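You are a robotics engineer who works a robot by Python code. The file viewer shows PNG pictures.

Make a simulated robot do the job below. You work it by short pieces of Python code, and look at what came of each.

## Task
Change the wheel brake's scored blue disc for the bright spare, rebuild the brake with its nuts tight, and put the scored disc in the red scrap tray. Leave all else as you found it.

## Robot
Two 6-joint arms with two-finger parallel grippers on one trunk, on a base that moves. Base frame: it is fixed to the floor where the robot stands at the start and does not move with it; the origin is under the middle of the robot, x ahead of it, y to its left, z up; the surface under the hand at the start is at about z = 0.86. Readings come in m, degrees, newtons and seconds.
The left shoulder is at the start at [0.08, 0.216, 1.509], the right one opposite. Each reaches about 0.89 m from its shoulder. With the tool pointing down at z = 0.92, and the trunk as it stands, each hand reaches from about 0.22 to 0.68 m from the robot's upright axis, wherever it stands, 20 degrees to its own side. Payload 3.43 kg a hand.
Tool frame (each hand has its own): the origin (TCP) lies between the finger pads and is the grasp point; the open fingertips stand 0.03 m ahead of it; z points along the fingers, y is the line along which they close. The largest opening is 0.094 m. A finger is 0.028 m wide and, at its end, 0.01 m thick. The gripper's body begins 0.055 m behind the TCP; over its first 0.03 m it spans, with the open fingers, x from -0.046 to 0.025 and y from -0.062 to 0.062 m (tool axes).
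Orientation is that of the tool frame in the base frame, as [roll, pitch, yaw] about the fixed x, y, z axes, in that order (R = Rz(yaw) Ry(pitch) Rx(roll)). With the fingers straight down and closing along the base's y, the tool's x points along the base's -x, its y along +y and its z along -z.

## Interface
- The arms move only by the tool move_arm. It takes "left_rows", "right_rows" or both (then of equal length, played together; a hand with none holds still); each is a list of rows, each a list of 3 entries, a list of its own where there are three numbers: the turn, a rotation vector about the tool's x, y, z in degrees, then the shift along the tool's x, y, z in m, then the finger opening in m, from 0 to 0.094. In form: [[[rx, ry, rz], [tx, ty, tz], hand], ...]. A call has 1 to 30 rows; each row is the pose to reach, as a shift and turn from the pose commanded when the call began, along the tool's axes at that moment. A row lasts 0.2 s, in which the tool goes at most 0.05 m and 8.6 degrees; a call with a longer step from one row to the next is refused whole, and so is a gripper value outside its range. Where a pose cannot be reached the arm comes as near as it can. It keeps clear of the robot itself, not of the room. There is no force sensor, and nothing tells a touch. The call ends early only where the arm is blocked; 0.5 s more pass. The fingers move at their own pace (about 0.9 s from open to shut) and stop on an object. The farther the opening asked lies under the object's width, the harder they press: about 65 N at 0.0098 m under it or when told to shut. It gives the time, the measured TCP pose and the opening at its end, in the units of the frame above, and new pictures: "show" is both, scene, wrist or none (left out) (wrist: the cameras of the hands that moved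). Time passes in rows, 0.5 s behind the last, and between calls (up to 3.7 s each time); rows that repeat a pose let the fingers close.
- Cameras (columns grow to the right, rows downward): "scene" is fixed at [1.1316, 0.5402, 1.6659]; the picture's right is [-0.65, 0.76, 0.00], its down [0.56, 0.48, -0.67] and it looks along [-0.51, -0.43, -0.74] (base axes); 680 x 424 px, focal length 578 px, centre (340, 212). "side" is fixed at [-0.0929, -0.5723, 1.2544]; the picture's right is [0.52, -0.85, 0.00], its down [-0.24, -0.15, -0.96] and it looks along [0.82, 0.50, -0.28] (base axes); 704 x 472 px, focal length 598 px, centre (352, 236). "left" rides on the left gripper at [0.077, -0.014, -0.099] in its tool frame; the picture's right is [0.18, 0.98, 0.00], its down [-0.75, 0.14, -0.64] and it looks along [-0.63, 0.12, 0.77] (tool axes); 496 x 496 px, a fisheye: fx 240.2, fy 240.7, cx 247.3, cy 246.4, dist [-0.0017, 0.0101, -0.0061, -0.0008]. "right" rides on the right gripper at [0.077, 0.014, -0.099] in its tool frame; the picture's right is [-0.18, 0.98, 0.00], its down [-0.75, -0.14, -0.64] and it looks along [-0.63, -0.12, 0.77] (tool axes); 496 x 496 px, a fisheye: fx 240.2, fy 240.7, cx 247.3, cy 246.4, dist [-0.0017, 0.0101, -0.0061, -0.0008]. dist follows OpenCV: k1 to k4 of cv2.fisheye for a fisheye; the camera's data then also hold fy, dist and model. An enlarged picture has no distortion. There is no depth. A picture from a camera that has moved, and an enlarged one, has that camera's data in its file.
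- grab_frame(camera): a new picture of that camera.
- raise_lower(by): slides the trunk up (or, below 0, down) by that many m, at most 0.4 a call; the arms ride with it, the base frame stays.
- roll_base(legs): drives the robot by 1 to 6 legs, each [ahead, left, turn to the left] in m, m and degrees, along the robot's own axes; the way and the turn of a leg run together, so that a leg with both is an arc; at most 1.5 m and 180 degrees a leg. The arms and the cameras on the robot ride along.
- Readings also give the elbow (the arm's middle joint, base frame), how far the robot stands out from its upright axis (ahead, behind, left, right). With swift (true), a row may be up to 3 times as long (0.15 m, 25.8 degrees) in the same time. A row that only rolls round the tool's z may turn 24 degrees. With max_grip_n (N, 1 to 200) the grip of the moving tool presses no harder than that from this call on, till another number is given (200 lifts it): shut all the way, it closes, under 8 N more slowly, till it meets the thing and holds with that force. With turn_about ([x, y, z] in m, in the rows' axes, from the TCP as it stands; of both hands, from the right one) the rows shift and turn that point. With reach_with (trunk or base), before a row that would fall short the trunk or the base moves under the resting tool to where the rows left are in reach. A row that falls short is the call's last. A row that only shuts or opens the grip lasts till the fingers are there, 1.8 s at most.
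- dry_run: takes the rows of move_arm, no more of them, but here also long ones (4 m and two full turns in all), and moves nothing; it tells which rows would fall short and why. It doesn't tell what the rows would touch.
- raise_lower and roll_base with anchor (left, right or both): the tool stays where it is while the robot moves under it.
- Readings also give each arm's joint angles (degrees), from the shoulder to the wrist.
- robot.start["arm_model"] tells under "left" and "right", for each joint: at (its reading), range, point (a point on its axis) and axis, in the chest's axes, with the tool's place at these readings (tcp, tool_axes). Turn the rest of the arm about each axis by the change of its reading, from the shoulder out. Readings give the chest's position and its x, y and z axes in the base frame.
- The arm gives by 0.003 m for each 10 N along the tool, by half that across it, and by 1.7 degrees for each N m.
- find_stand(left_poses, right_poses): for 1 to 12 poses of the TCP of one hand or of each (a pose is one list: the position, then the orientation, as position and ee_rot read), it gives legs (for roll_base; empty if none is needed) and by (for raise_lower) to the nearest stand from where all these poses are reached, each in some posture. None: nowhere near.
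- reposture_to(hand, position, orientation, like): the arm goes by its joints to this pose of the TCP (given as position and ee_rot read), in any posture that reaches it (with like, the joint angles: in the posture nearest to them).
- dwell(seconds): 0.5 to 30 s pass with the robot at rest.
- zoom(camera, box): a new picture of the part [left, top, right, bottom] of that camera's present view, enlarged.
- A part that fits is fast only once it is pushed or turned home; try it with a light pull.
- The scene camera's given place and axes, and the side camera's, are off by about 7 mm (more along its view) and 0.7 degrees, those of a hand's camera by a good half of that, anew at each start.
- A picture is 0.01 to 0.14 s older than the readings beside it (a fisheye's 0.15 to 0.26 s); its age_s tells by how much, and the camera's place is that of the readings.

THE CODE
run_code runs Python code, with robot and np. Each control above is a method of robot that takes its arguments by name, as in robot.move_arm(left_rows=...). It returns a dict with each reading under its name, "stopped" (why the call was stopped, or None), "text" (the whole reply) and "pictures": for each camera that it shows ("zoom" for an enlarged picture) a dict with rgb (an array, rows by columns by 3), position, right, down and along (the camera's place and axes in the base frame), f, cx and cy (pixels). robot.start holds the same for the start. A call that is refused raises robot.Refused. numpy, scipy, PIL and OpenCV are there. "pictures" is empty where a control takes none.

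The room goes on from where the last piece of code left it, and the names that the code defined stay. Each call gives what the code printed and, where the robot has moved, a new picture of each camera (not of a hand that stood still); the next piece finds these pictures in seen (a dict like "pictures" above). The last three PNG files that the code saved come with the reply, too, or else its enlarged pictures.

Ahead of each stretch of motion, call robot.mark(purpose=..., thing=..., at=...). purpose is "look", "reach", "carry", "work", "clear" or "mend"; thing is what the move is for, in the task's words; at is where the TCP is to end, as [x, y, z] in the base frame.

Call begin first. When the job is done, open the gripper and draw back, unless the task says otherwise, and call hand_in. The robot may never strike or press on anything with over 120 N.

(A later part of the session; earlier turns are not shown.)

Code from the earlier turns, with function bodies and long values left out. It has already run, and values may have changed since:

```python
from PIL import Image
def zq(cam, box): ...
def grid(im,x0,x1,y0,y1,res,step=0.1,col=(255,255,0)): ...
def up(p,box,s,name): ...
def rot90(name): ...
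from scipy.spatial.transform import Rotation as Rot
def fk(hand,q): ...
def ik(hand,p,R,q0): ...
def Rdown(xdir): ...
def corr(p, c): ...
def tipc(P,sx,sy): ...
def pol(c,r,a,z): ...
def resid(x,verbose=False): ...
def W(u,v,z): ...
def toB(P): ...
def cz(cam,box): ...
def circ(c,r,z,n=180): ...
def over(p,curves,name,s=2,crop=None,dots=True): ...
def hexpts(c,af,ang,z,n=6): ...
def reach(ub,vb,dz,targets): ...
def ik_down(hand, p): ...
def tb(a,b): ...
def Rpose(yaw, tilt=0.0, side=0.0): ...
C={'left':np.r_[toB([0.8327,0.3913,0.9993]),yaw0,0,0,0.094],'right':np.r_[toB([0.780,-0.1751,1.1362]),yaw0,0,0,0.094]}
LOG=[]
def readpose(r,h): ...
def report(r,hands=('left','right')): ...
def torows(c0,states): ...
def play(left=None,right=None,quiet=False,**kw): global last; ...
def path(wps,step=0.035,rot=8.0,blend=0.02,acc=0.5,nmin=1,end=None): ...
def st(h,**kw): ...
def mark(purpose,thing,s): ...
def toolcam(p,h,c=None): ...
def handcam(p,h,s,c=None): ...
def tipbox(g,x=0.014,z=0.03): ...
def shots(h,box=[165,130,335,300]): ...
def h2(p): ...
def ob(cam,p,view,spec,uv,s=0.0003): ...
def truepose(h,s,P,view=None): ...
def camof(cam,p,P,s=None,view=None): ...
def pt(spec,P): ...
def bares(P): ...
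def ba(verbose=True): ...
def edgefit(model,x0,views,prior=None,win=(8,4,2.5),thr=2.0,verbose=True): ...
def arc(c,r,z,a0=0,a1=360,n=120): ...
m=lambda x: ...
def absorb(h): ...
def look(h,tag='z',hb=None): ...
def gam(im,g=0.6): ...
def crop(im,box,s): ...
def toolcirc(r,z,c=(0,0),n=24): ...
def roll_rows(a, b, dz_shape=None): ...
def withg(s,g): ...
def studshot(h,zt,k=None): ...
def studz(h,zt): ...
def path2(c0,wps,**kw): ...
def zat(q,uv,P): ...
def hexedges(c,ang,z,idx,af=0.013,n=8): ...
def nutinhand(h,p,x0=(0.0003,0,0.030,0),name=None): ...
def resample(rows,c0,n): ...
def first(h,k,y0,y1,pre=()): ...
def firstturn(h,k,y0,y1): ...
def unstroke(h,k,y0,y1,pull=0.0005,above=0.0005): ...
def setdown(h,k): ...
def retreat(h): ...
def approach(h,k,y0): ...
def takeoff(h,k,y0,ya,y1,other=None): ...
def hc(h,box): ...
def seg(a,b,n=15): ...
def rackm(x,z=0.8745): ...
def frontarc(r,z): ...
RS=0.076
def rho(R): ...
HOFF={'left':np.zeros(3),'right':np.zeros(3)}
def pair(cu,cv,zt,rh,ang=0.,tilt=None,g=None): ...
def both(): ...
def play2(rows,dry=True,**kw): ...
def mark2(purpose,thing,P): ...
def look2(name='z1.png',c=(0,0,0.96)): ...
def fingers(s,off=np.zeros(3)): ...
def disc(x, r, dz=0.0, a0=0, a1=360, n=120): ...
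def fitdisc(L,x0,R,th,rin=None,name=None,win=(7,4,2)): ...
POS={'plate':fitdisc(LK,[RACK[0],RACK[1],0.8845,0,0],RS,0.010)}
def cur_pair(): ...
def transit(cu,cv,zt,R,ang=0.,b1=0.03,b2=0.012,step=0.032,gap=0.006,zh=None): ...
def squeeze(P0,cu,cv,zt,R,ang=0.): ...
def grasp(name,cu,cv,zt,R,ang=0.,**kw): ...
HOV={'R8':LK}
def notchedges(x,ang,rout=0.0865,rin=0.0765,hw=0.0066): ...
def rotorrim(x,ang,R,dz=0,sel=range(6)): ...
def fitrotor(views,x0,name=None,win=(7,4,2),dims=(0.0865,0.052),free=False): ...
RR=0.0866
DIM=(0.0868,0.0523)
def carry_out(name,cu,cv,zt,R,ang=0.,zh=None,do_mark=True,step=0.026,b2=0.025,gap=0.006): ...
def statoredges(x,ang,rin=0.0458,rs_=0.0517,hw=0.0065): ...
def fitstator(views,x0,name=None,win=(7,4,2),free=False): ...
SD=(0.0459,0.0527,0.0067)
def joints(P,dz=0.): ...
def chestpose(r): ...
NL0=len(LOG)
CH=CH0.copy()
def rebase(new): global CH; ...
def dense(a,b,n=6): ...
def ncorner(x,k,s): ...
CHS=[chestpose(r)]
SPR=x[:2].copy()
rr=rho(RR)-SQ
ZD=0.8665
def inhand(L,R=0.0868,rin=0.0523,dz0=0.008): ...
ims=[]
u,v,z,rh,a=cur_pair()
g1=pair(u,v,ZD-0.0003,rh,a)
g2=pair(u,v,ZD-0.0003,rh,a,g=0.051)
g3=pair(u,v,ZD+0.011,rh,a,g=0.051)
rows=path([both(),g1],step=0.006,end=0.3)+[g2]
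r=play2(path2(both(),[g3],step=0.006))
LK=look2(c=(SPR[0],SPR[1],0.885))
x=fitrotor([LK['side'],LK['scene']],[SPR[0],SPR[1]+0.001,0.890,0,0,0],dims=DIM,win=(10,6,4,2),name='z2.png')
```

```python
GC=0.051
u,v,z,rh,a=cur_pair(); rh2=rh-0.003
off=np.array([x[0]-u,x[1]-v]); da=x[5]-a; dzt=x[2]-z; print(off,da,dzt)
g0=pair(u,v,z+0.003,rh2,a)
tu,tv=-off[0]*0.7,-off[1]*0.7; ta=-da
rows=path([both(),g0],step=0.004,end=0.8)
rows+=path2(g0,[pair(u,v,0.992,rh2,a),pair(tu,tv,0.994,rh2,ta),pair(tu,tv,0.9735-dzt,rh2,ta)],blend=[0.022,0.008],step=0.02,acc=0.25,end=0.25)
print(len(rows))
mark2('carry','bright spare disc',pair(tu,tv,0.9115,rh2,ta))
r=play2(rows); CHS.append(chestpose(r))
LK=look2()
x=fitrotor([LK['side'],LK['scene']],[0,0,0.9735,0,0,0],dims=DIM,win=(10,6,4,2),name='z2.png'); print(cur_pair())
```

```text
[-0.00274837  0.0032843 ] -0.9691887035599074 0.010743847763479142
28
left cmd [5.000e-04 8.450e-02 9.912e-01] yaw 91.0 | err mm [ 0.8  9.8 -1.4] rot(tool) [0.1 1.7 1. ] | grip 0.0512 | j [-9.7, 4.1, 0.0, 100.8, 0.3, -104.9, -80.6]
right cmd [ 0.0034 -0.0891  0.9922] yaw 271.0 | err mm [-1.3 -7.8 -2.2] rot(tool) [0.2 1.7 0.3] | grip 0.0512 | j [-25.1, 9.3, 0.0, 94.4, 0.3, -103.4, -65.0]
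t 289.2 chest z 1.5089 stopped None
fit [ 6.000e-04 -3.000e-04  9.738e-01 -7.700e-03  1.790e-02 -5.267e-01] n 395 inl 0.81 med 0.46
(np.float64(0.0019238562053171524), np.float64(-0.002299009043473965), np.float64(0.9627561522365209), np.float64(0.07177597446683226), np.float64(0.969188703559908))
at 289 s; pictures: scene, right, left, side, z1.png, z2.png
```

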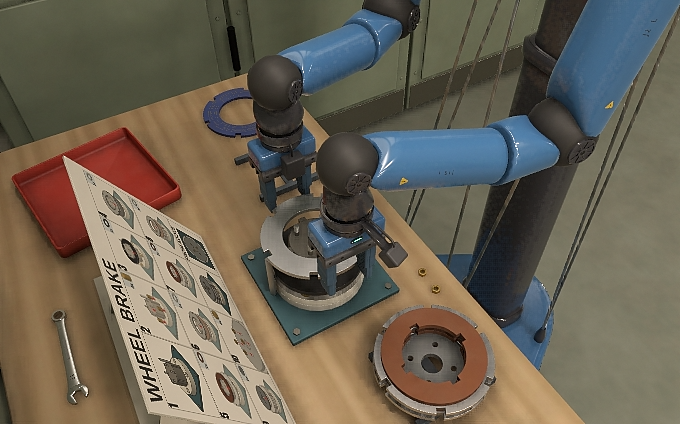

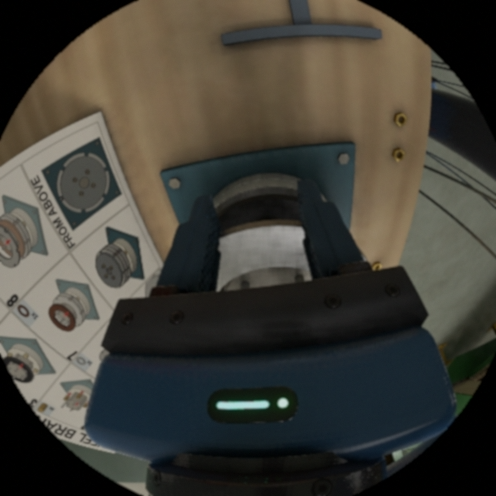

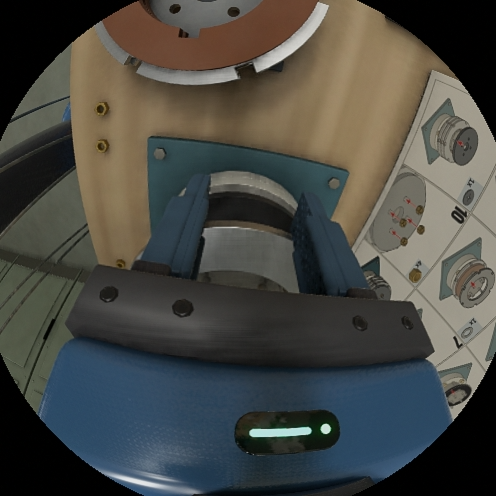

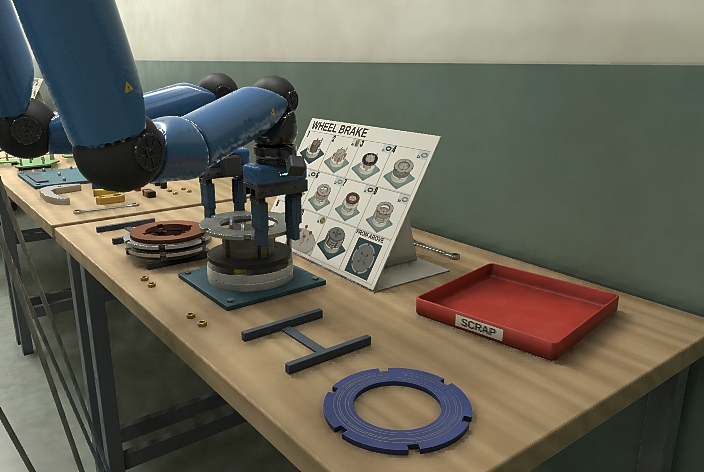

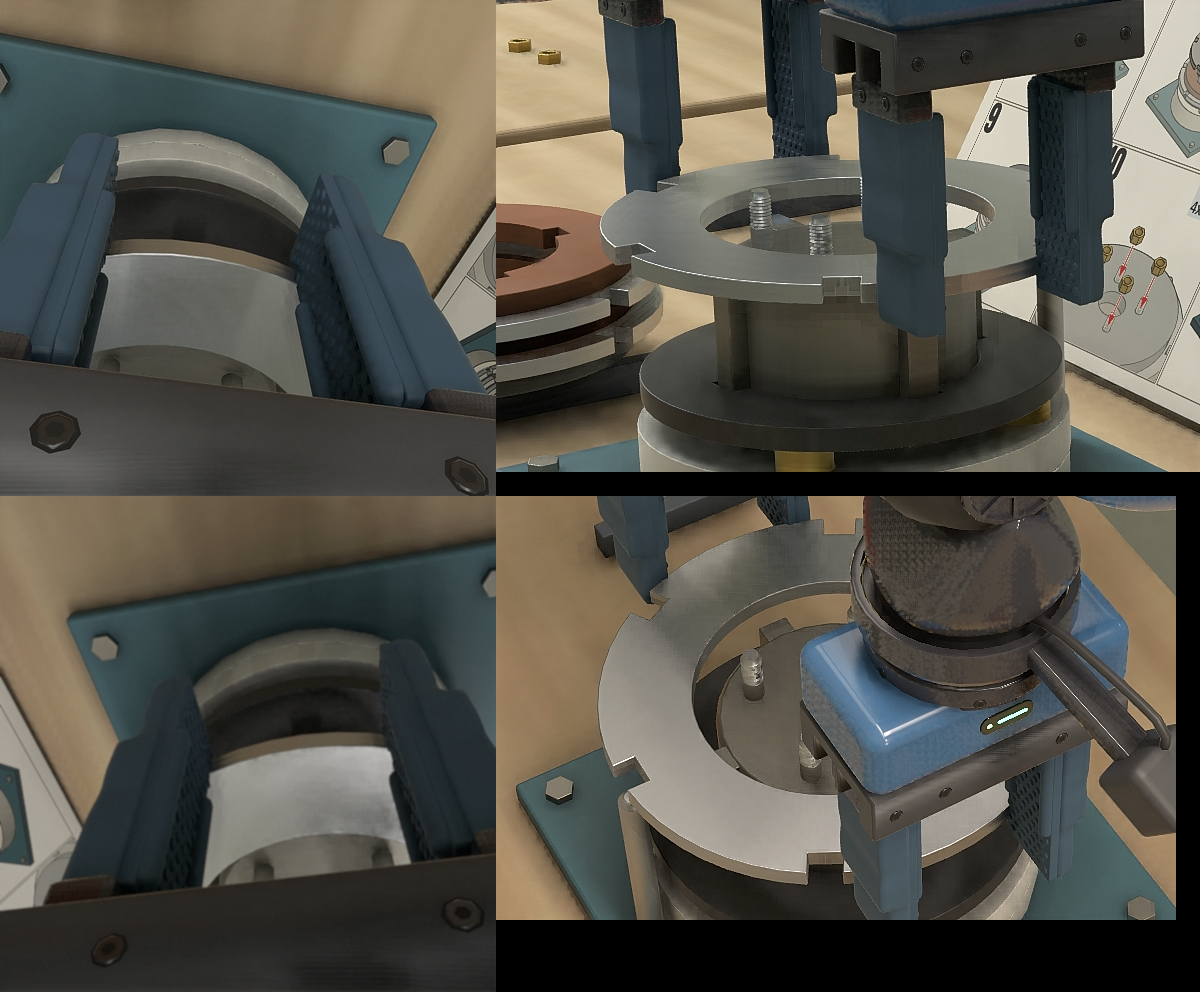

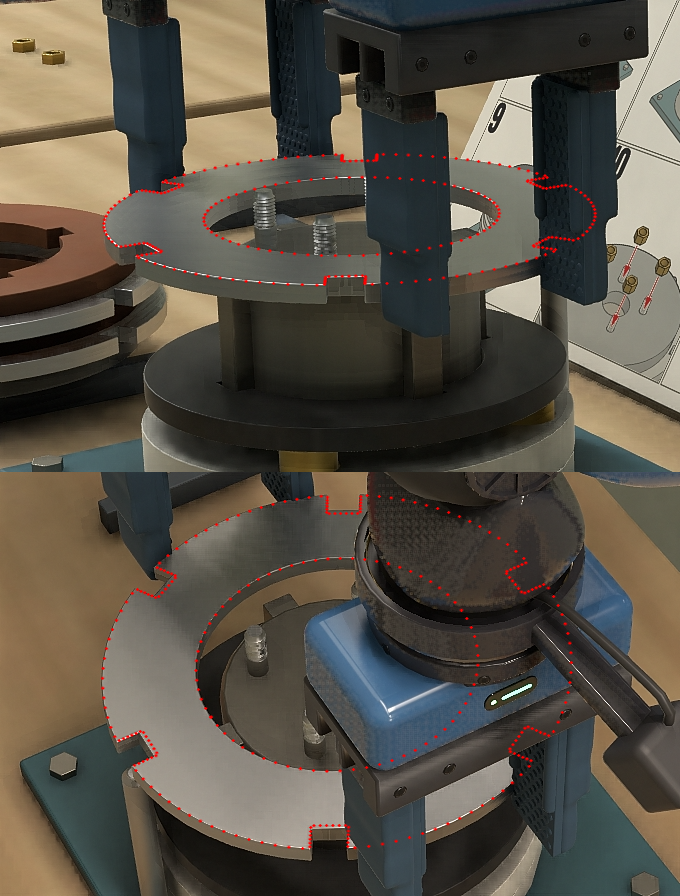

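```python
REF=np.array([0.0002,0.0002]); 
u,v,z,rh,a=cur_pair(); u2,v2=np.array([u,v])+REF-x[:2]; a2=a+0.05-x[5]
rows=path2(both(),[pair(u2,v2,z-0.003,rh,a2),pair(u2,v2,z-0.019,rh,a2)],blend=0.001,step=0.005,acc=0.5)
r=play2(rows); CHS.append(chestpose(r))
LK=look2()
x=fitrotor([LK['side'],LK['scene']],[0,0,0.955,0,0.01,0],dims=DIM,win=(10,6,4,2))
assert x[2]<0.958 and abs(x[3])<0.025 and abs(x[4])<0.035
dz=x[2]-0.9259
g=pair(u2,v2,z-0.019-dz-0.0015,rh,a2); o=pair(u2,v2,z-0.019-dz-0.001,rho(RR)+0.005,a2)
rows=path([both(),g],step=0.012,acc=0.5,end=0.22)+path([g,o],step=0.007,acc=0.5,end=0.6)
r=play2(rows); CHS.append(chestpose(r))
LK=look2(c=(0,0,0.935))
x=fitrotor([LK['side'],LK['scene']],[0,0,0.9259,0,0,0],dims=DIM,name='z2.png'); print(cur_pair()); print(np.mean(CHS,0),CH)
```

```text
left cmd [-8.000e-04  8.500e-02  9.722e-01] yaw 91.5 | err mm [-0.3  8.9 -1.5] rot(tool) [0.1 1.5 1. ] | grip 0.0512 | j [-9.7, 3.5, 0.0, 98.1, 0.4, -101.5, -80.2]
right cmd [ 0.0038 -0.0885  0.9732] yaw 271.5 | err mm [-1.4 -6.3 -2.4] rot(tool) [0.1 1.9 0.4] | grip 0.0512 | j [-25.2, 9.0, 0.0, 91.3, 0.1, -100.1, -65.4]
t 290.9 chest z 1.5089 stopped None
fit [-1.000e-04 -1.000e-04  9.547e-01 -7.800e-03  1.560e-02 -1.110e-02] n 392 inl 0.79 med 0.45
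left cmd [-0.0013  0.1009  0.9424] yaw 91.5 | err mm [-1.   2.1  0.9] rot(tool) [0.  0.1 0.4] | grip 0.0511 | j [-7.6, 2.9, 0.0, 93.8, 1.9, -96.4, -81.6]
right cmd [ 0.0043 -0.1044  0.9434] yaw 271.5 | err mm [-1.7  0.5  2.6] rot(tool) [0.4 0.  0.4] | grip 0.0507 | j [-23.4, 8.0, 0.0, 87.8, 1.6, -94.7, -67.1]
t 293.4 chest z 1.5088 stopped None
fit [ 6.000e-04 -0.000e+00  9.259e-01  2.300e-03  4.000e-04  9.300e-03] n 370 inl 0.79 med 0.4
(np.float64(0.0015017612582618077), np.float64(-0.0017539527050590975), np.float64(0.913945326637026), np.float64(0.0876048424730657), np.float64(1.5458501063754966))
[-0.45222829 -0.06025174  1.5085      0.46175333] [-0.45279249 -0.06054094  1.5083      0.4624203 ]
at 293 s; pictures: scene, right, left, side, z1.png, z2.png
```

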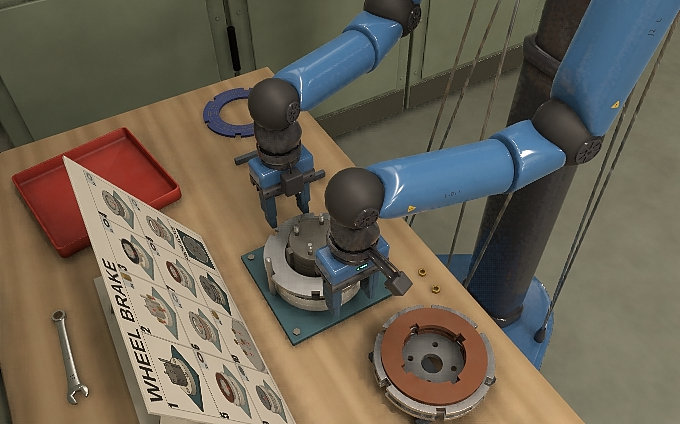

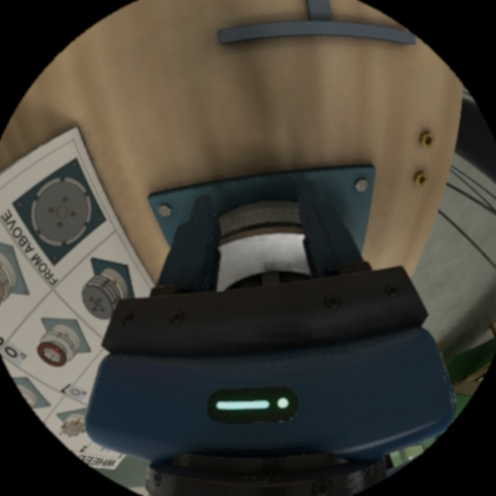

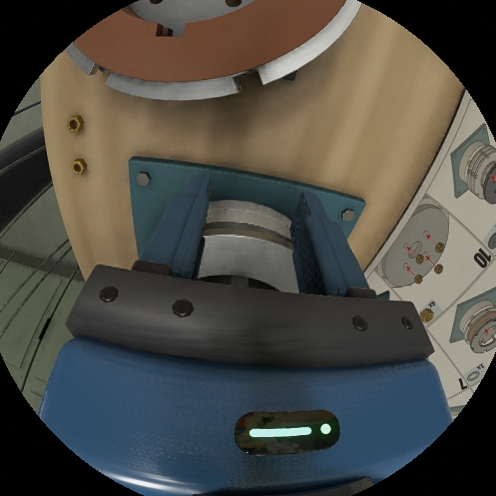

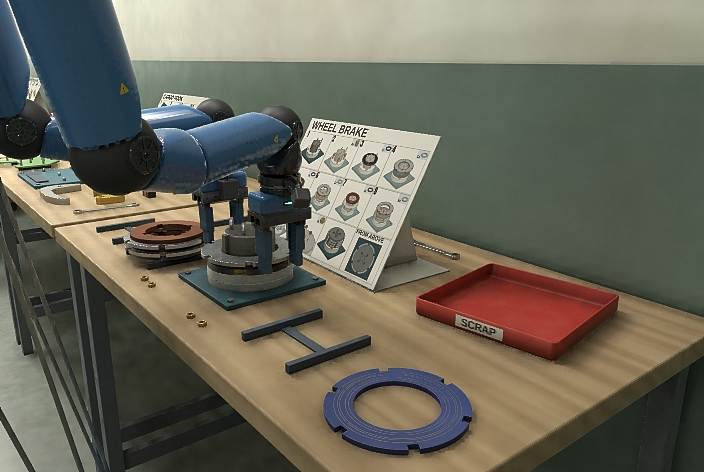

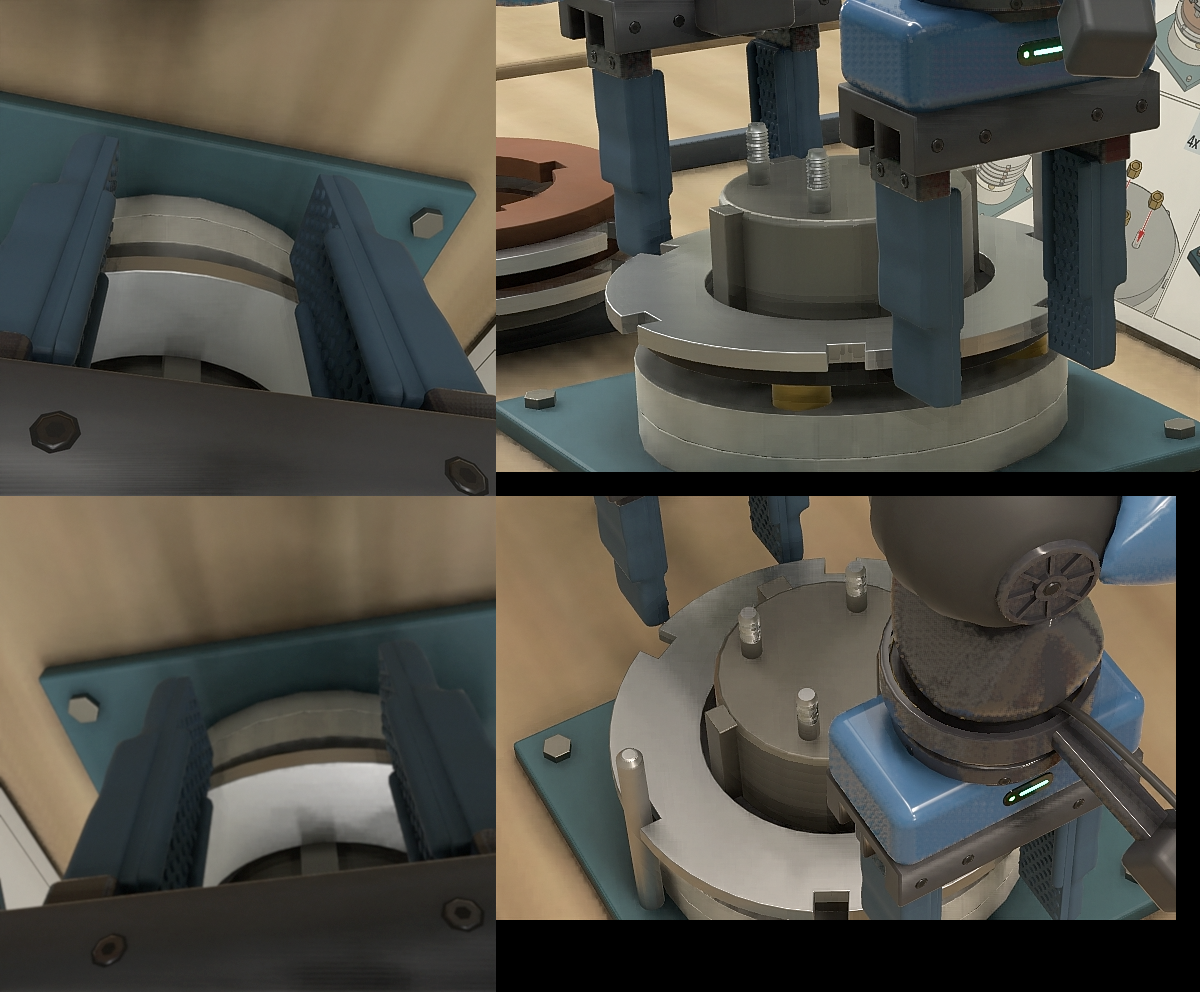

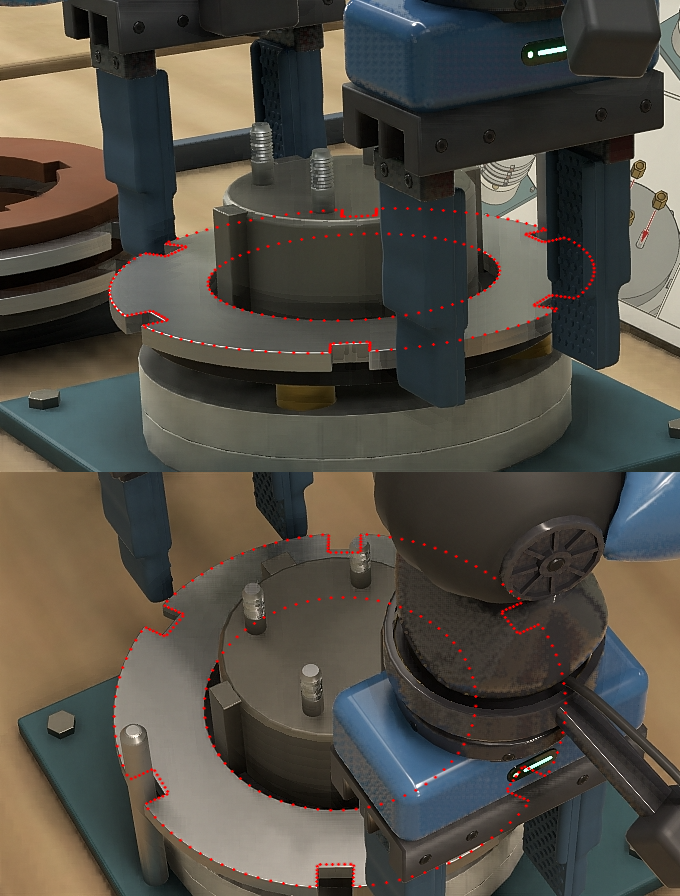

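```python
def handfit(L,x,kind,Cs=None,name=None):
    """shift of the disc (bench u,v) as each hand camera sees it, against its pose x from the fixed cameras"""
    res={}; ims=[]
    for h,a0 in (('left',90),('right',270)):
        def m(d):
            y=np.array(x,float).copy(); y[:3]+=d
            if kind=='rotor': c=[disc(y,0.0868,0,a0-15,a0+15,30),disc(y,0.0523,0,a0-28,a0+28,40)]
            elif kind=='stator':
                e=statoredges(y,y[5],*SD); k=1 if h=='left' else 3
                c=[disc(y,0.076,0,a0-17,a0+17,30),e[120+32*k:120+32*k+18],disc(y,SD[0],0,a0+11,a0+34,12),disc(y,SD[0],0,a0-34,a0-11,12)]
            else:
                c=[disc(y,0.076,0,a0-17,a0+17,30)]
                for s in (-45,45):
                    p=y.copy(); an=np.radians(a0+s+y[5]); p[:2]+=0.032*np.array([np.cos(an),np.sin(an)]); c.append(disc(p,0.0046,0,0,360,20))
            return [np.vstack(c)]
        d=edgefit(m,[0,0,0],[L[h]],prior=[0.004,0.004,0.0003],win=(8,4,2),verbose=False); res[h]=d
        ims.append(over(L[h],[m(d)[0][:,0]],None,s=2,crop=[40,180,420,420]))
    if name: Image.fromarray(np.hstack(ims)).save(name)
    print('seen shift mm',{h:(res[h]*1000).round(2) for h in res})
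    return res
print('first stand, good holds:')
xr=fitrotor([HOV['R8']['side'],HOV['R8']['scene']],[0,0,0.974,0,0,0],dims=DIM); handfit(HOV['R8'],xr,'rotor')
xr=fitstator([HOV['S7']['side'],HOV['S7']['scene']],[0,0,0.973,0,0,0]); handfit(HOV['S7'],xr,'stator',name='z2.png')
print('now'); handfit(LK,x,'rotor',name='z1.png')
```

```text
first stand, good holds:
fit [5.000e-04 5.000e-04 9.732e-01 1.300e-03 2.200e-03 3.067e-01] n 399 inl 0.75 med 0.47
seen shift mm {'left': array([-1.38, -0.71, -0.01]), 'right': array([-0.11,  0.56, -0.05])}
fit [ 4.000e-04  9.000e-04  9.728e-01 -1.500e-03  6.400e-03  2.949e-01] n 396 inl 0.88 med 0.25
seen shift mm {'left': array([-1.73, -1.15, -0.02]), 'right': array([ 0.17,  0.44, -0.01])}
now
seen shift mm {'left': array([ 0.94, -1.61,  0.02]), 'right': array([ 1.38, -0.77, -2.76])}
at 293 s; pictures: z2.png, z1.png
```

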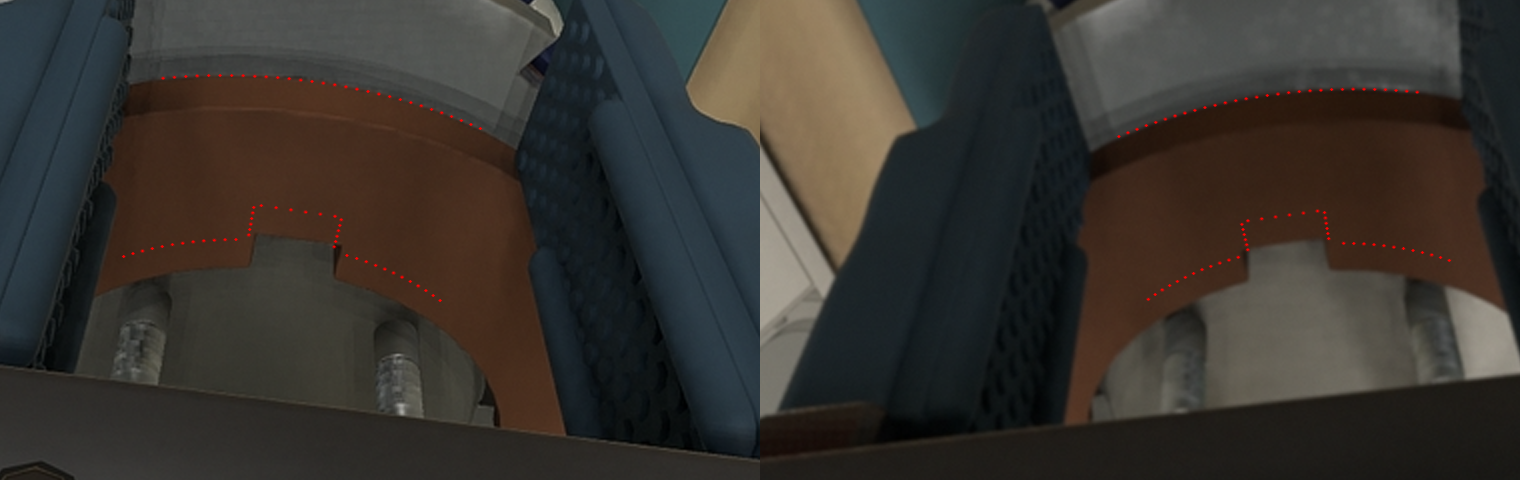

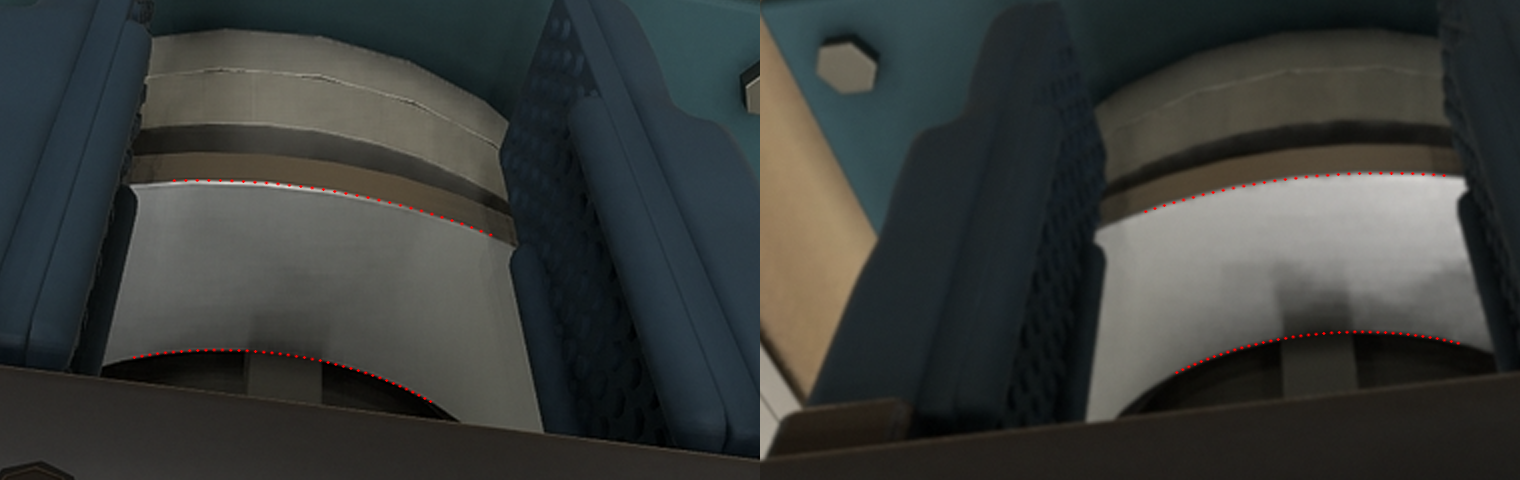

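```python
rebase(CH+np.array([-0.0011,0.0012,0,0]))
old=cur_pair()
GC=0.062; TILT=2.5; SQ=0.009; rr=rho(RR)-SQ; rs=rho(RS)-SQ
FIT={'rotor':lambda L,x0,**k:fitrotor([L['side'],L['scene']],x0,dims=DIM,**k),'stator':lambda L,x0,**k:fitstator([L['side'],L['scene']],x0,**k)}
def goto_pile(name,key,kind,zt):
    x=POS[key]; R=RR if kind=='rotor' else RS
    rows=transit(x[0]-0.0006,x[1]-0.0006,zt,R,x[5] if len(x)>5 else 0,b1=0.012,b2=0.02,gap=0.005)
    rows=rows[:-1]+[rows[-1]+(rows[-2]-rows[-1])*0.12,rows[-1]]
    mark2('reach',name,rows[-1]); r=play2(rows)
    L=look2(c=(x[0],x[1],x[2])); x=FIT[kind](L,x); POS[key]=x
    d=handfit(L,x,kind,name='z2.png'); print('pair',np.round(cur_pair(),4))
    return x,d
x,d=goto_pile('lower stator disc','S5','stator',0.9085)
```

```text
left cmd [-0.0587  0.33    0.9369] yaw 89.9 | err mm [4.9 2.2 1.4] rot(tool) [0.1 0.3 0.3] | grip 0.0622 | j [29.4, 2.0, 0.0, 94.0, 1.9, -97.2, -120.2]
right cmd [-0.0592  0.1511  0.9379] yaw 269.9 | err mm [0.6 0.4 2.2] rot(tool) [0.3 0.  0.3] | grip 0.0618 | j [-52.8, 29.0, 0.0, 55.8, 1.2, -82.6, -36.3]
t 297.2 chest z 1.5088 stopped None
fit [-5.840e-02  2.411e-01  9.159e-01  8.000e-04 -6.000e-04 -1.091e-01] n 390 inl 0.91 med 0.25
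seen shift mm {'left': array([-4.02, -3.26, -1.77]), 'right': array([-1.2 , -0.43, -3.62])}
pair [-0.059   0.2405  0.9085  0.0742 -0.1303]
at 297 s; pictures: scene, right, left, side, z1.png, z2.png
```

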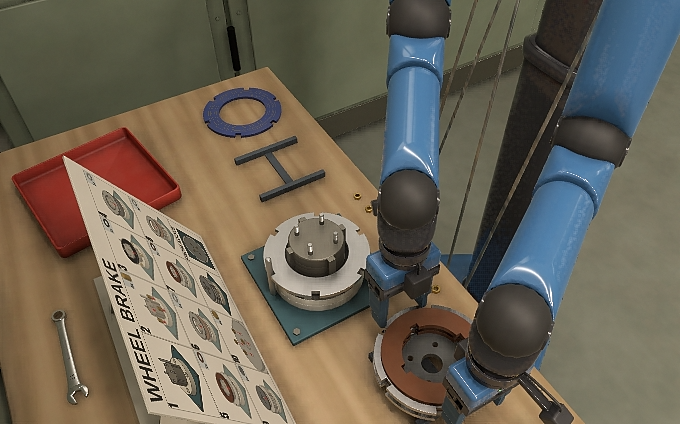

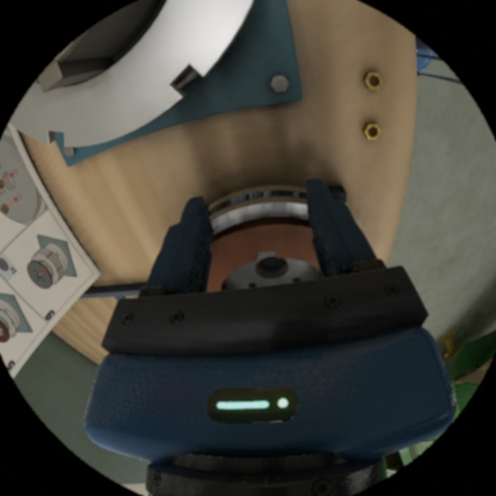

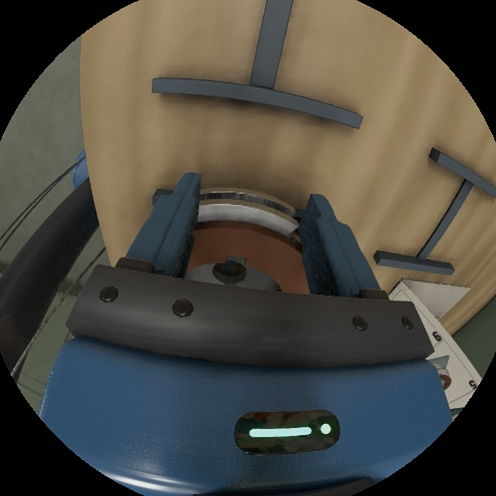

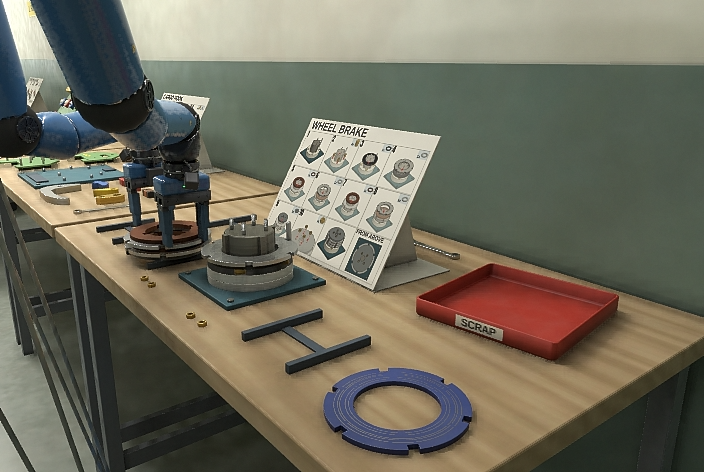

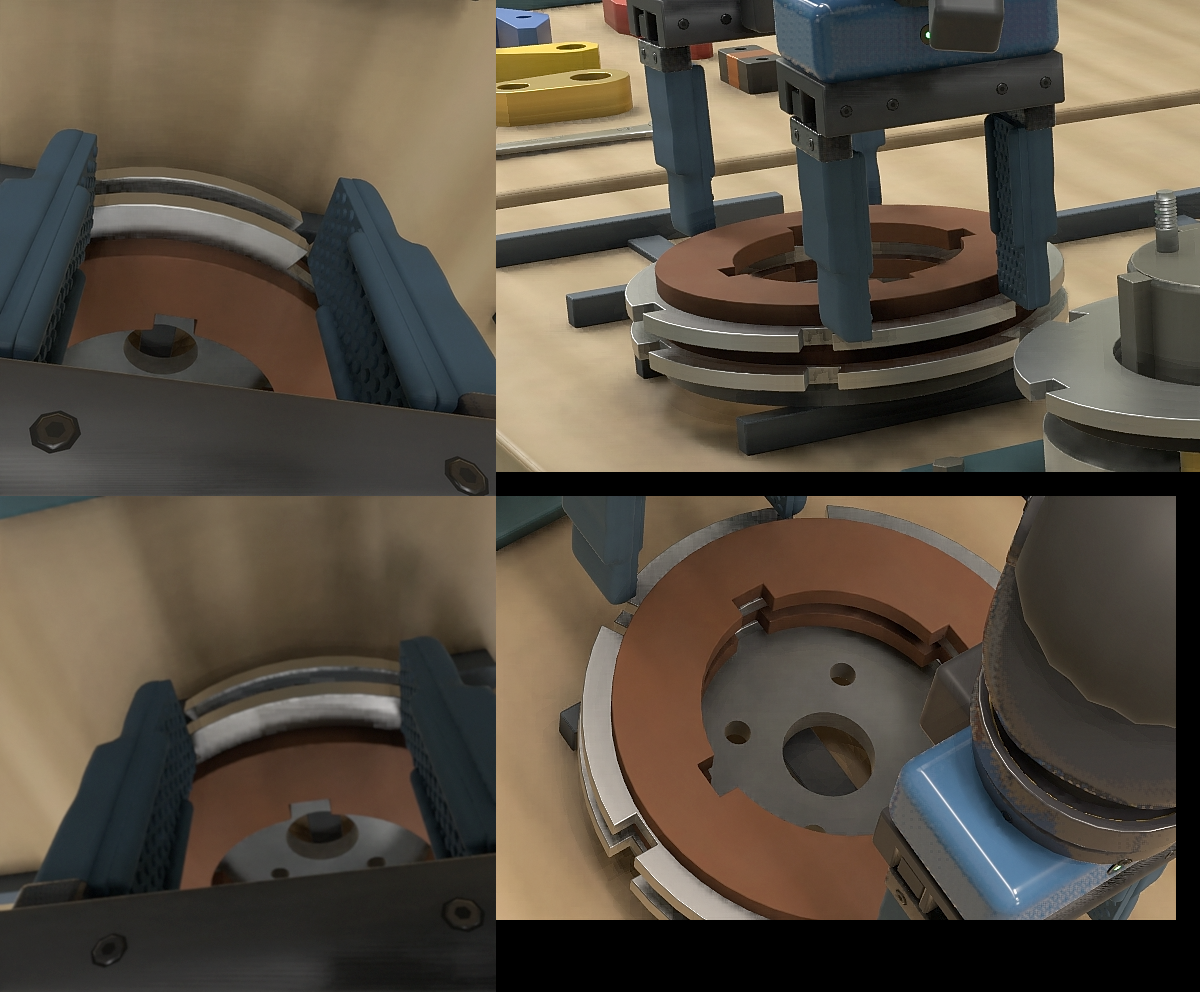

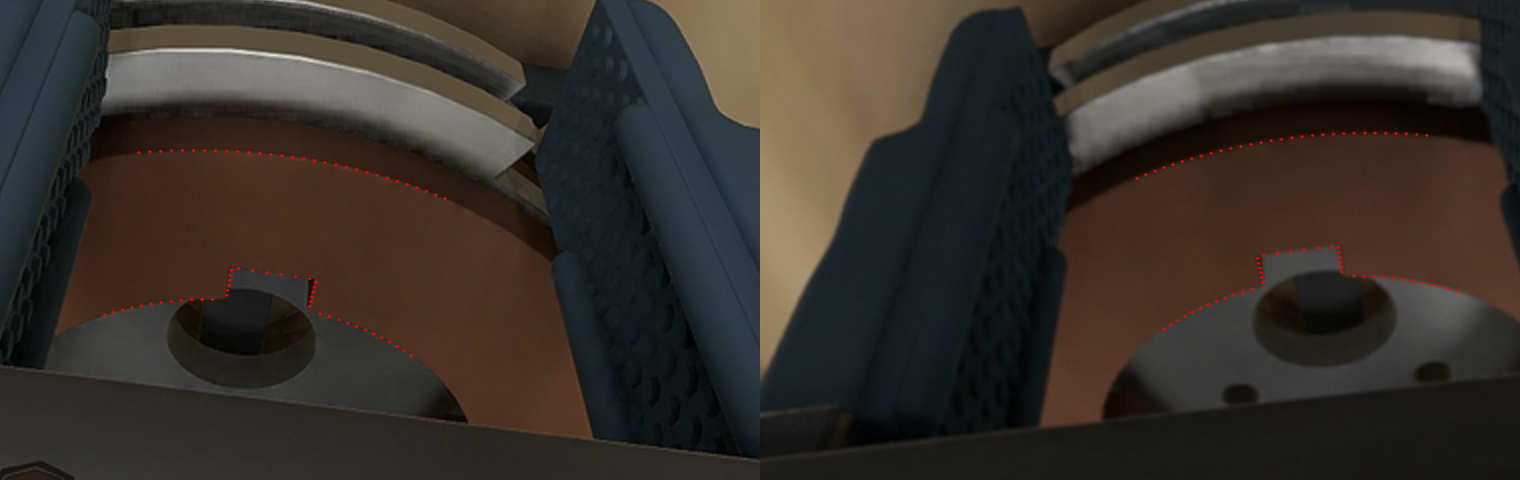

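```python
for i,(c,r) in enumerate(LOG):
    if i<NL0-16: continue
    s=''
    for h in C:
        p,R=readpose(r,h); e=Rot.from_matrix(Rpose(*c[h][3:6]).T@R).as_rotvec(); eb=np.degrees(Rpose(*c[h][3:6])@e)
        s+=' | %s v=%6.3f z=%5.3f e=%s r=%s'%(h[0],c[h][1],c[h][2],np.array2string((p-c[h][:3])*1000,precision=1,sign='+',floatmode='fixed',suppress_small=True),np.array2string(eb,precision=1,sign='+',floatmode='fixed',suppress_small=True))
    print(i,r['time_s'],s,chestpose(r)[:3].round(4))
```

```text
33 190.4  | l v= 0.090 z=0.989 e=[-0.2 -0.6 +2.0] r=[+0.1 +0.1 -0.1] | r v=-0.090 z=0.989 e=[+0.1 +1.7 +0.8] r=[+0.3 -0.2 -0.3] [-0.4521 -0.0551  1.5083]
34 191.3  | l v= 0.081 z=0.989 e=[+0.3 +4.1 +1.7] r=[+0.7 +0.1 -0.1] | r v=-0.081 z=0.989 e=[+0.1 -3.8 +0.1] r=[-0.5 -0.1 -0.3] [-0.4527 -0.0559  1.5081]
35 192.4  | l v= 0.081 z=1.001 e=[-0.2 +4.6 -0.9] r=[+1.0 +0.4 -0.3] | r v=-0.081 z=1.001 e=[-2.0 -4.2 -2.9] r=[-1.2 +0.1 -0.5] [-0.4514 -0.0551  1.5081]
36 197.0  | l v= 0.320 z=0.913 e=[+1.7 +5.1 +0.7] r=[+1.0 +0.1 -0.5] | r v= 0.160 z=0.913 e=[-0.9 -3.9 -4.2] r=[-1.0 +0.2 -0.6] [-0.4512 -0.0541  1.5092]
37 199.2  | l v= 0.330 z=0.904 e=[+0.3 +0.5 +1.4] r=[-0.1 +0.2 -0.2] | r v= 0.150 z=0.904 e=[+0.3 +0.6 +0.3] r=[+0.1 -0.0 -0.3] [-0.4514 -0.0559  1.5087]
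38 203.4  | l v= 0.092 z=0.977 e=[+0.9 +4.5 +0.2] r=[+0.8 +0.1 +0.0] | r v=-0.092 z=0.977 e=[-1.2 -2.1 -0.8] r=[-0.7 +0.0 -0.6] [-0.4515 -0.0561  1.5087]
39 204.6  | l v= 0.092 z=0.995 e=[-0.3 +4.0 -1.1] r=[+1.1 +0.3 -0.1] | r v=-0.092 z=0.995 e=[-0.3 -4.0 -3.2] r=[-0.9 +0.2 -0.4] [-0.4524 -0.0559  1.5082]
40 209.7  | l v= 0.343 z=0.910 e=[+2.6 +2.0 +2.3] r=[-0.1 +0.0 -0.4] | r v= 0.137 z=0.910 e=[+0.5 +1.3 -0.3] r=[+0.1 -0.1 -0.3] [-0.4521 -0.0556  1.5083]
41 213.8  | l v= 0.080 z=0.973 e=[+0.9 +5.4 +1.9] r=[+0.8 +0.0 +0.0] | r v=-0.080 z=0.973 e=[-1.3 -5.7 +1.2] r=[-0.7 -0.1 -0.6] [-0.4523 -0.0556  1.5084]
42 215.2  | l v= 0.080 z=0.998 e=[-0.8 +5.3 -0.5] r=[+1.1 +0.3 +0.1] | r v=-0.080 z=0.998 e=[-1.6 -2.7 -3.2] r=[-1.2 +0.2 -0.5] [-0.4513 -0.0552  1.5082]
43 220.3  | l v= 0.330 z=0.923 e=[+2.0 -0.3 +2.0] r=[+0.0 +0.3 -0.3] | r v= 0.150 z=0.923 e=[+0.5 +0.5 +1.0] r=[-0.0 -0.1 -0.3] [-0.4519 -0.0542  1.5076]
44 224.5  | l v= 0.092 z=0.961 e=[+1.0 +4.0 +0.1] r=[+0.7 +0.2 -0.2] | r v=-0.092 z=0.961 e=[-1.0 -4.2 -1.0] r=[-0.6 -0.1 -0.4] [-0.4515 -0.0546  1.5077]
45 230.4  | l v= 0.343 z=0.926 e=[+0.6 +1.4 +0.1] r=[+0.0 +0.2 -0.3] | r v= 0.137 z=0.926 e=[+0.0 -0.3 -1.2] r=[-0.1 +0.0 -0.2] [-0.4517 -0.0541  1.5076]
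46 234.6  | l v= 0.080 z=0.957 e=[-0.3 +4.7 +1.8] r=[+0.9 +0.1 -0.1] | r v=-0.080 z=0.957 e=[+0.1 -4.8 -0.1] r=[-1.0 -0.1 -0.5] [-0.452  -0.0542  1.5077]
47 240.1  | l v= 0.330 z=0.938 e=[-0.1 +2.1 +1.3] r=[+0.0 +0.2 -0.1] | r v= 0.150 z=0.938 e=[+0.1 -0.1 -0.2] r=[-0.1 -0.1 -0.3] [-0.4517 -0.0542  1.5076]
48 244.2  | l v= 0.092 z=0.948 e=[-0.5 +4.7 +0.0] r=[+0.8 +0.1 +0.2] | r v=-0.092 z=0.949 e=[-1.4 -3.4 -0.2] r=[-0.7 -0.2 -0.4] [-0.4515 -0.0546  1.5077]
49 248.2  | l v=-0.218 z=0.968 e=[-1.1 +4.6 -3.0] r=[+1.1 +0.4 +0.1] | r v=-0.402 z=0.969 e=[-1.8 -2.2 -1.3] r=[-0.7 -0.1 -0.3] [-0.4523 -0.0567  1.5079]
50 253.6  | l v=-0.383 z=0.891 e=[-1.2 +3.5 +0.8] r=[+0.1 +0.2 -0.1] | r v=-0.586 z=0.892 e=[-2.2 +3.3 +1.1] r=[-0.0 -0.2 -0.3] [-0.451  -0.2262  1.5084]
51 256.4  | l v=-0.167 z=0.900 e=[+0.1 +4.1 +0.7] r=[+0.0 +0.2 +0.0] | r v=-0.374 z=0.901 e=[-0.2 +4.5 +0.9] r=[+0.1 -0.2 +0.0] [-0.4508 -0.2267  1.5084]
52 257.6  | l v=-0.179 z=0.900 e=[+0.4 +5.0 +1.8] r=[+0.6 +0.1 +0.5] | r v=-0.361 z=0.901 e=[-2.1 -3.3 +0.0] r=[-0.5 -0.2 -0.1] [-0.4516 -0.2261  1.509 ]
53 260.6  | l v=-0.087 z=1.025 e=[+0.1 +1.3 +1.2] r=[+0.1 -0.0 -0.5] | r v=-0.253 z=1.026 e=[-2.5 -1.3 +1.9] r=[-0.1 +0.0 -0.2] [-0.4511 -0.2264  1.509 ]
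54 267.3  | l v= 0.082 z=1.025 e=[+0.7 -1.1 +2.6] r=[+0.1 -0.0 -0.5] | r v=-0.258 z=0.920 e=[-3.5 -2.0 +1.5] r=[+0.1 -0.2 +0.0] [-0.4534 -0.0602  1.508 ]
55 269.5  | l v= 0.080 z=1.025 e=[+1.2 +1.7 +2.7] r=[+0.1 -0.0 -0.5] | r v=-0.259 z=0.898 e=[-1.8 -1.4 +2.0] r=[+0.1 -0.2 +0.0] [-0.4535 -0.0603  1.508 ]
56 272.2  | l v= 0.080 z=1.025 e=[+1.8 +1.4 +2.5] r=[+0.1 +0.0 -0.5] | r v=-0.339 z=0.914 e=[-2.0 -0.3 -0.6] r=[-0.2 -0.2 -0.2] [-0.4523 -0.0623  1.5091]
57 273.9  | l v= 0.080 z=1.025 e=[+1.3 +1.9 +2.4] r=[+0.1 -0.0 -0.5] | r v=-0.339 z=0.902 e=[-1.1 +2.0 +1.0] r=[-0.1 -0.4 -0.5] [-0.452  -0.0593  1.5082]
58 278.1  | l v=-0.179 z=0.895 e=[-1.3 +6.5 +1.2] r=[+0.9 -0.4 +0.3] | r v=-0.359 z=0.896 e=[-3.7 -2.9 -0.3] r=[-0.8 -0.3 -0.8] [-0.453  -0.0602  1.5092]
59 279.6  | l v=-0.180 z=0.907 e=[-1.1 +7.1 -2.8] r=[+1.2 -0.0 +0.2] | r v=-0.360 z=0.908 e=[-2.1 -2.7 -0.6] r=[-0.8 -0.4 -0.4] [-0.4512 -0.0607  1.5086]
60 281.7  | l v=-0.180 z=0.895 e=[-3.0 +7.9 +0.8] r=[+1.1 +0.1 -0.9] | r v=-0.360 z=0.896 e=[-2.3 -2.0 +3.4] r=[-1.0 -0.1 +0.6] [-0.4519 -0.0601  1.508 ]
61 283.1  | l v=-0.180 z=0.906 e=[-2.2 +8.4 -3.7] r=[+1.5 +0.1 -0.6] | r v=-0.360 z=0.907 e=[-2.5 -2.8 -2.4] r=[-1.1 +0.0 +0.3] [-0.4508 -0.0592  1.5078]
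62 289.2  | l v= 0.085 z=0.991 e=[+0.8 +9.8 -1.4] r=[+1.7 +0.1 -1.0] | r v=-0.089 z=0.992 e=[-1.3 -7.8 -2.2] r=[-1.7 -0.2 -0.3] [-0.4522 -0.0601  1.5089]
63 290.9  | l v= 0.085 z=0.972 e=[-0.3 +8.9 -1.5] r=[+1.5 +0.1 -1.0] | r v=-0.089 z=0.973 e=[-1.4 -6.3 -2.4] r=[-1.9 -0.1 -0.4] [-0.4521 -0.06    1.5089]
64 293.4  | l v= 0.101 z=0.942 e=[-1.0 +2.1 +0.9] r=[+0.1 +0.0 -0.4] | r v=-0.104 z=0.943 e=[-1.7 +0.5 +2.6] r=[+0.0 -0.4 -0.4] [-0.4522 -0.0602  1.5088]
65 297.2  | l v= 0.330 z=0.937 e=[+4.9 +2.2 +1.4] r=[+0.3 +0.1 -0.3] | r v= 0.151 z=0.938 e=[+0.6 +0.4 +2.2] r=[-0.0 -0.3 -0.3] [-0.4524 -0.0604  1.5088]
at 297 s; pictures: none, as the robot has not moved
```

```python
C['left'][:4]+=[0.0037,0.0025,0.0015,-0.4]; C['right'][:4]+=[0.0010,0.0004,0.0026,-0.3]
HOFF['left']=np.zeros(3)
def lift_check(name,key,kind,zt,corrL=np.zeros(3),corrR=np.zeros(3),up=0.009):
    x=POS[key]; R=RR if kind=='rotor' else RS; a=x[5] if len(x)>5 else 0
    cor=np.r_[corrL,0,0,0,0,corrR,0,0,0,0]
    p0=pair(x[0],x[1],zt,rho(R)+0.001,a)+cor; p1=pair(x[0],x[1],zt,rho(R)-SQ,a)+cor; p2=pair(x[0],x[1],zt+up,rho(R)-SQ,a)+cor
    rows=path([both(),p0,p1],blend=0.002,step=0.005,acc=0.7,end=0.45)
    r=play2(rows)
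    mark2('carry',name,pair(0,0,0.94,rho(R)-SQ))
    r=play2(path2(p1,[p2],step=0.006))
    L=look2(c=(x[0],x[1],x[2])); y=np.array(x,float); y[2]+=up-0.003
    y=FIT[kind](L,y,win=(10,6,4,2),name='z2.png'); print('rise mm',round((y[2]-x[2])*1000,1),'slopes',y[3:5].round(4),'pair',np.round(cur_pair(),4))
    return y
y=lift_check('lower stator disc','S5','stator',0.9082)
```

```text
left cmd [-0.0582  0.3166  0.9376] yaw 89.9 | err mm [-0.2  6.3  0.7] rot(tool) [-0.2  1.7  0.1] | grip 0.0626 | j [27.9, 0.4, 0.0, 95.7, 0.9, -96.3, -118.6]
right cmd [-0.0585  0.1656  0.9376] yaw 269.9 | err mm [-0.9 -9.  -0.2] rot(tool) [-0.1  1.5 -0.1] | grip 0.0622 | j [-53.4, 31.3, 0.0, 51.4, 0.6, -82.0, -36.1]
t 298.3 chest z 1.5082 stopped None
left cmd [-0.0582  0.3166  0.9466] yaw 89.9 | err mm [0.7 6.1 1.9] rot(tool) [-0.2  1.8  0.4] | grip 0.0626 | j [27.5, 0.2, 0.0, 97.6, 0.7, -98.0, -118.5]
right cmd [-0.0585  0.1656  0.9466] yaw 269.9 | err mm [-0.3 -9.1 -6.5] rot(tool) [0.  1.8 0.2] | grip 0.0625 | j [-53.5, 31.0, 0.0, 52.7, 0.4, -83.1, -35.8]
t 299.6 chest z 1.508 stopped None
fit [-5.800e-02  2.400e-01  9.216e-01  5.000e-04  4.470e-02 -2.988e-01] n 394 inl 0.89 med 0.27
rise mm 5.7 slopes [0.0005 0.0447] pair [-0.0584  0.2411  0.9172  0.0602 -0.1091]
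at 300 s; pictures: scene, right, left, side, z1.png, z2.png
```

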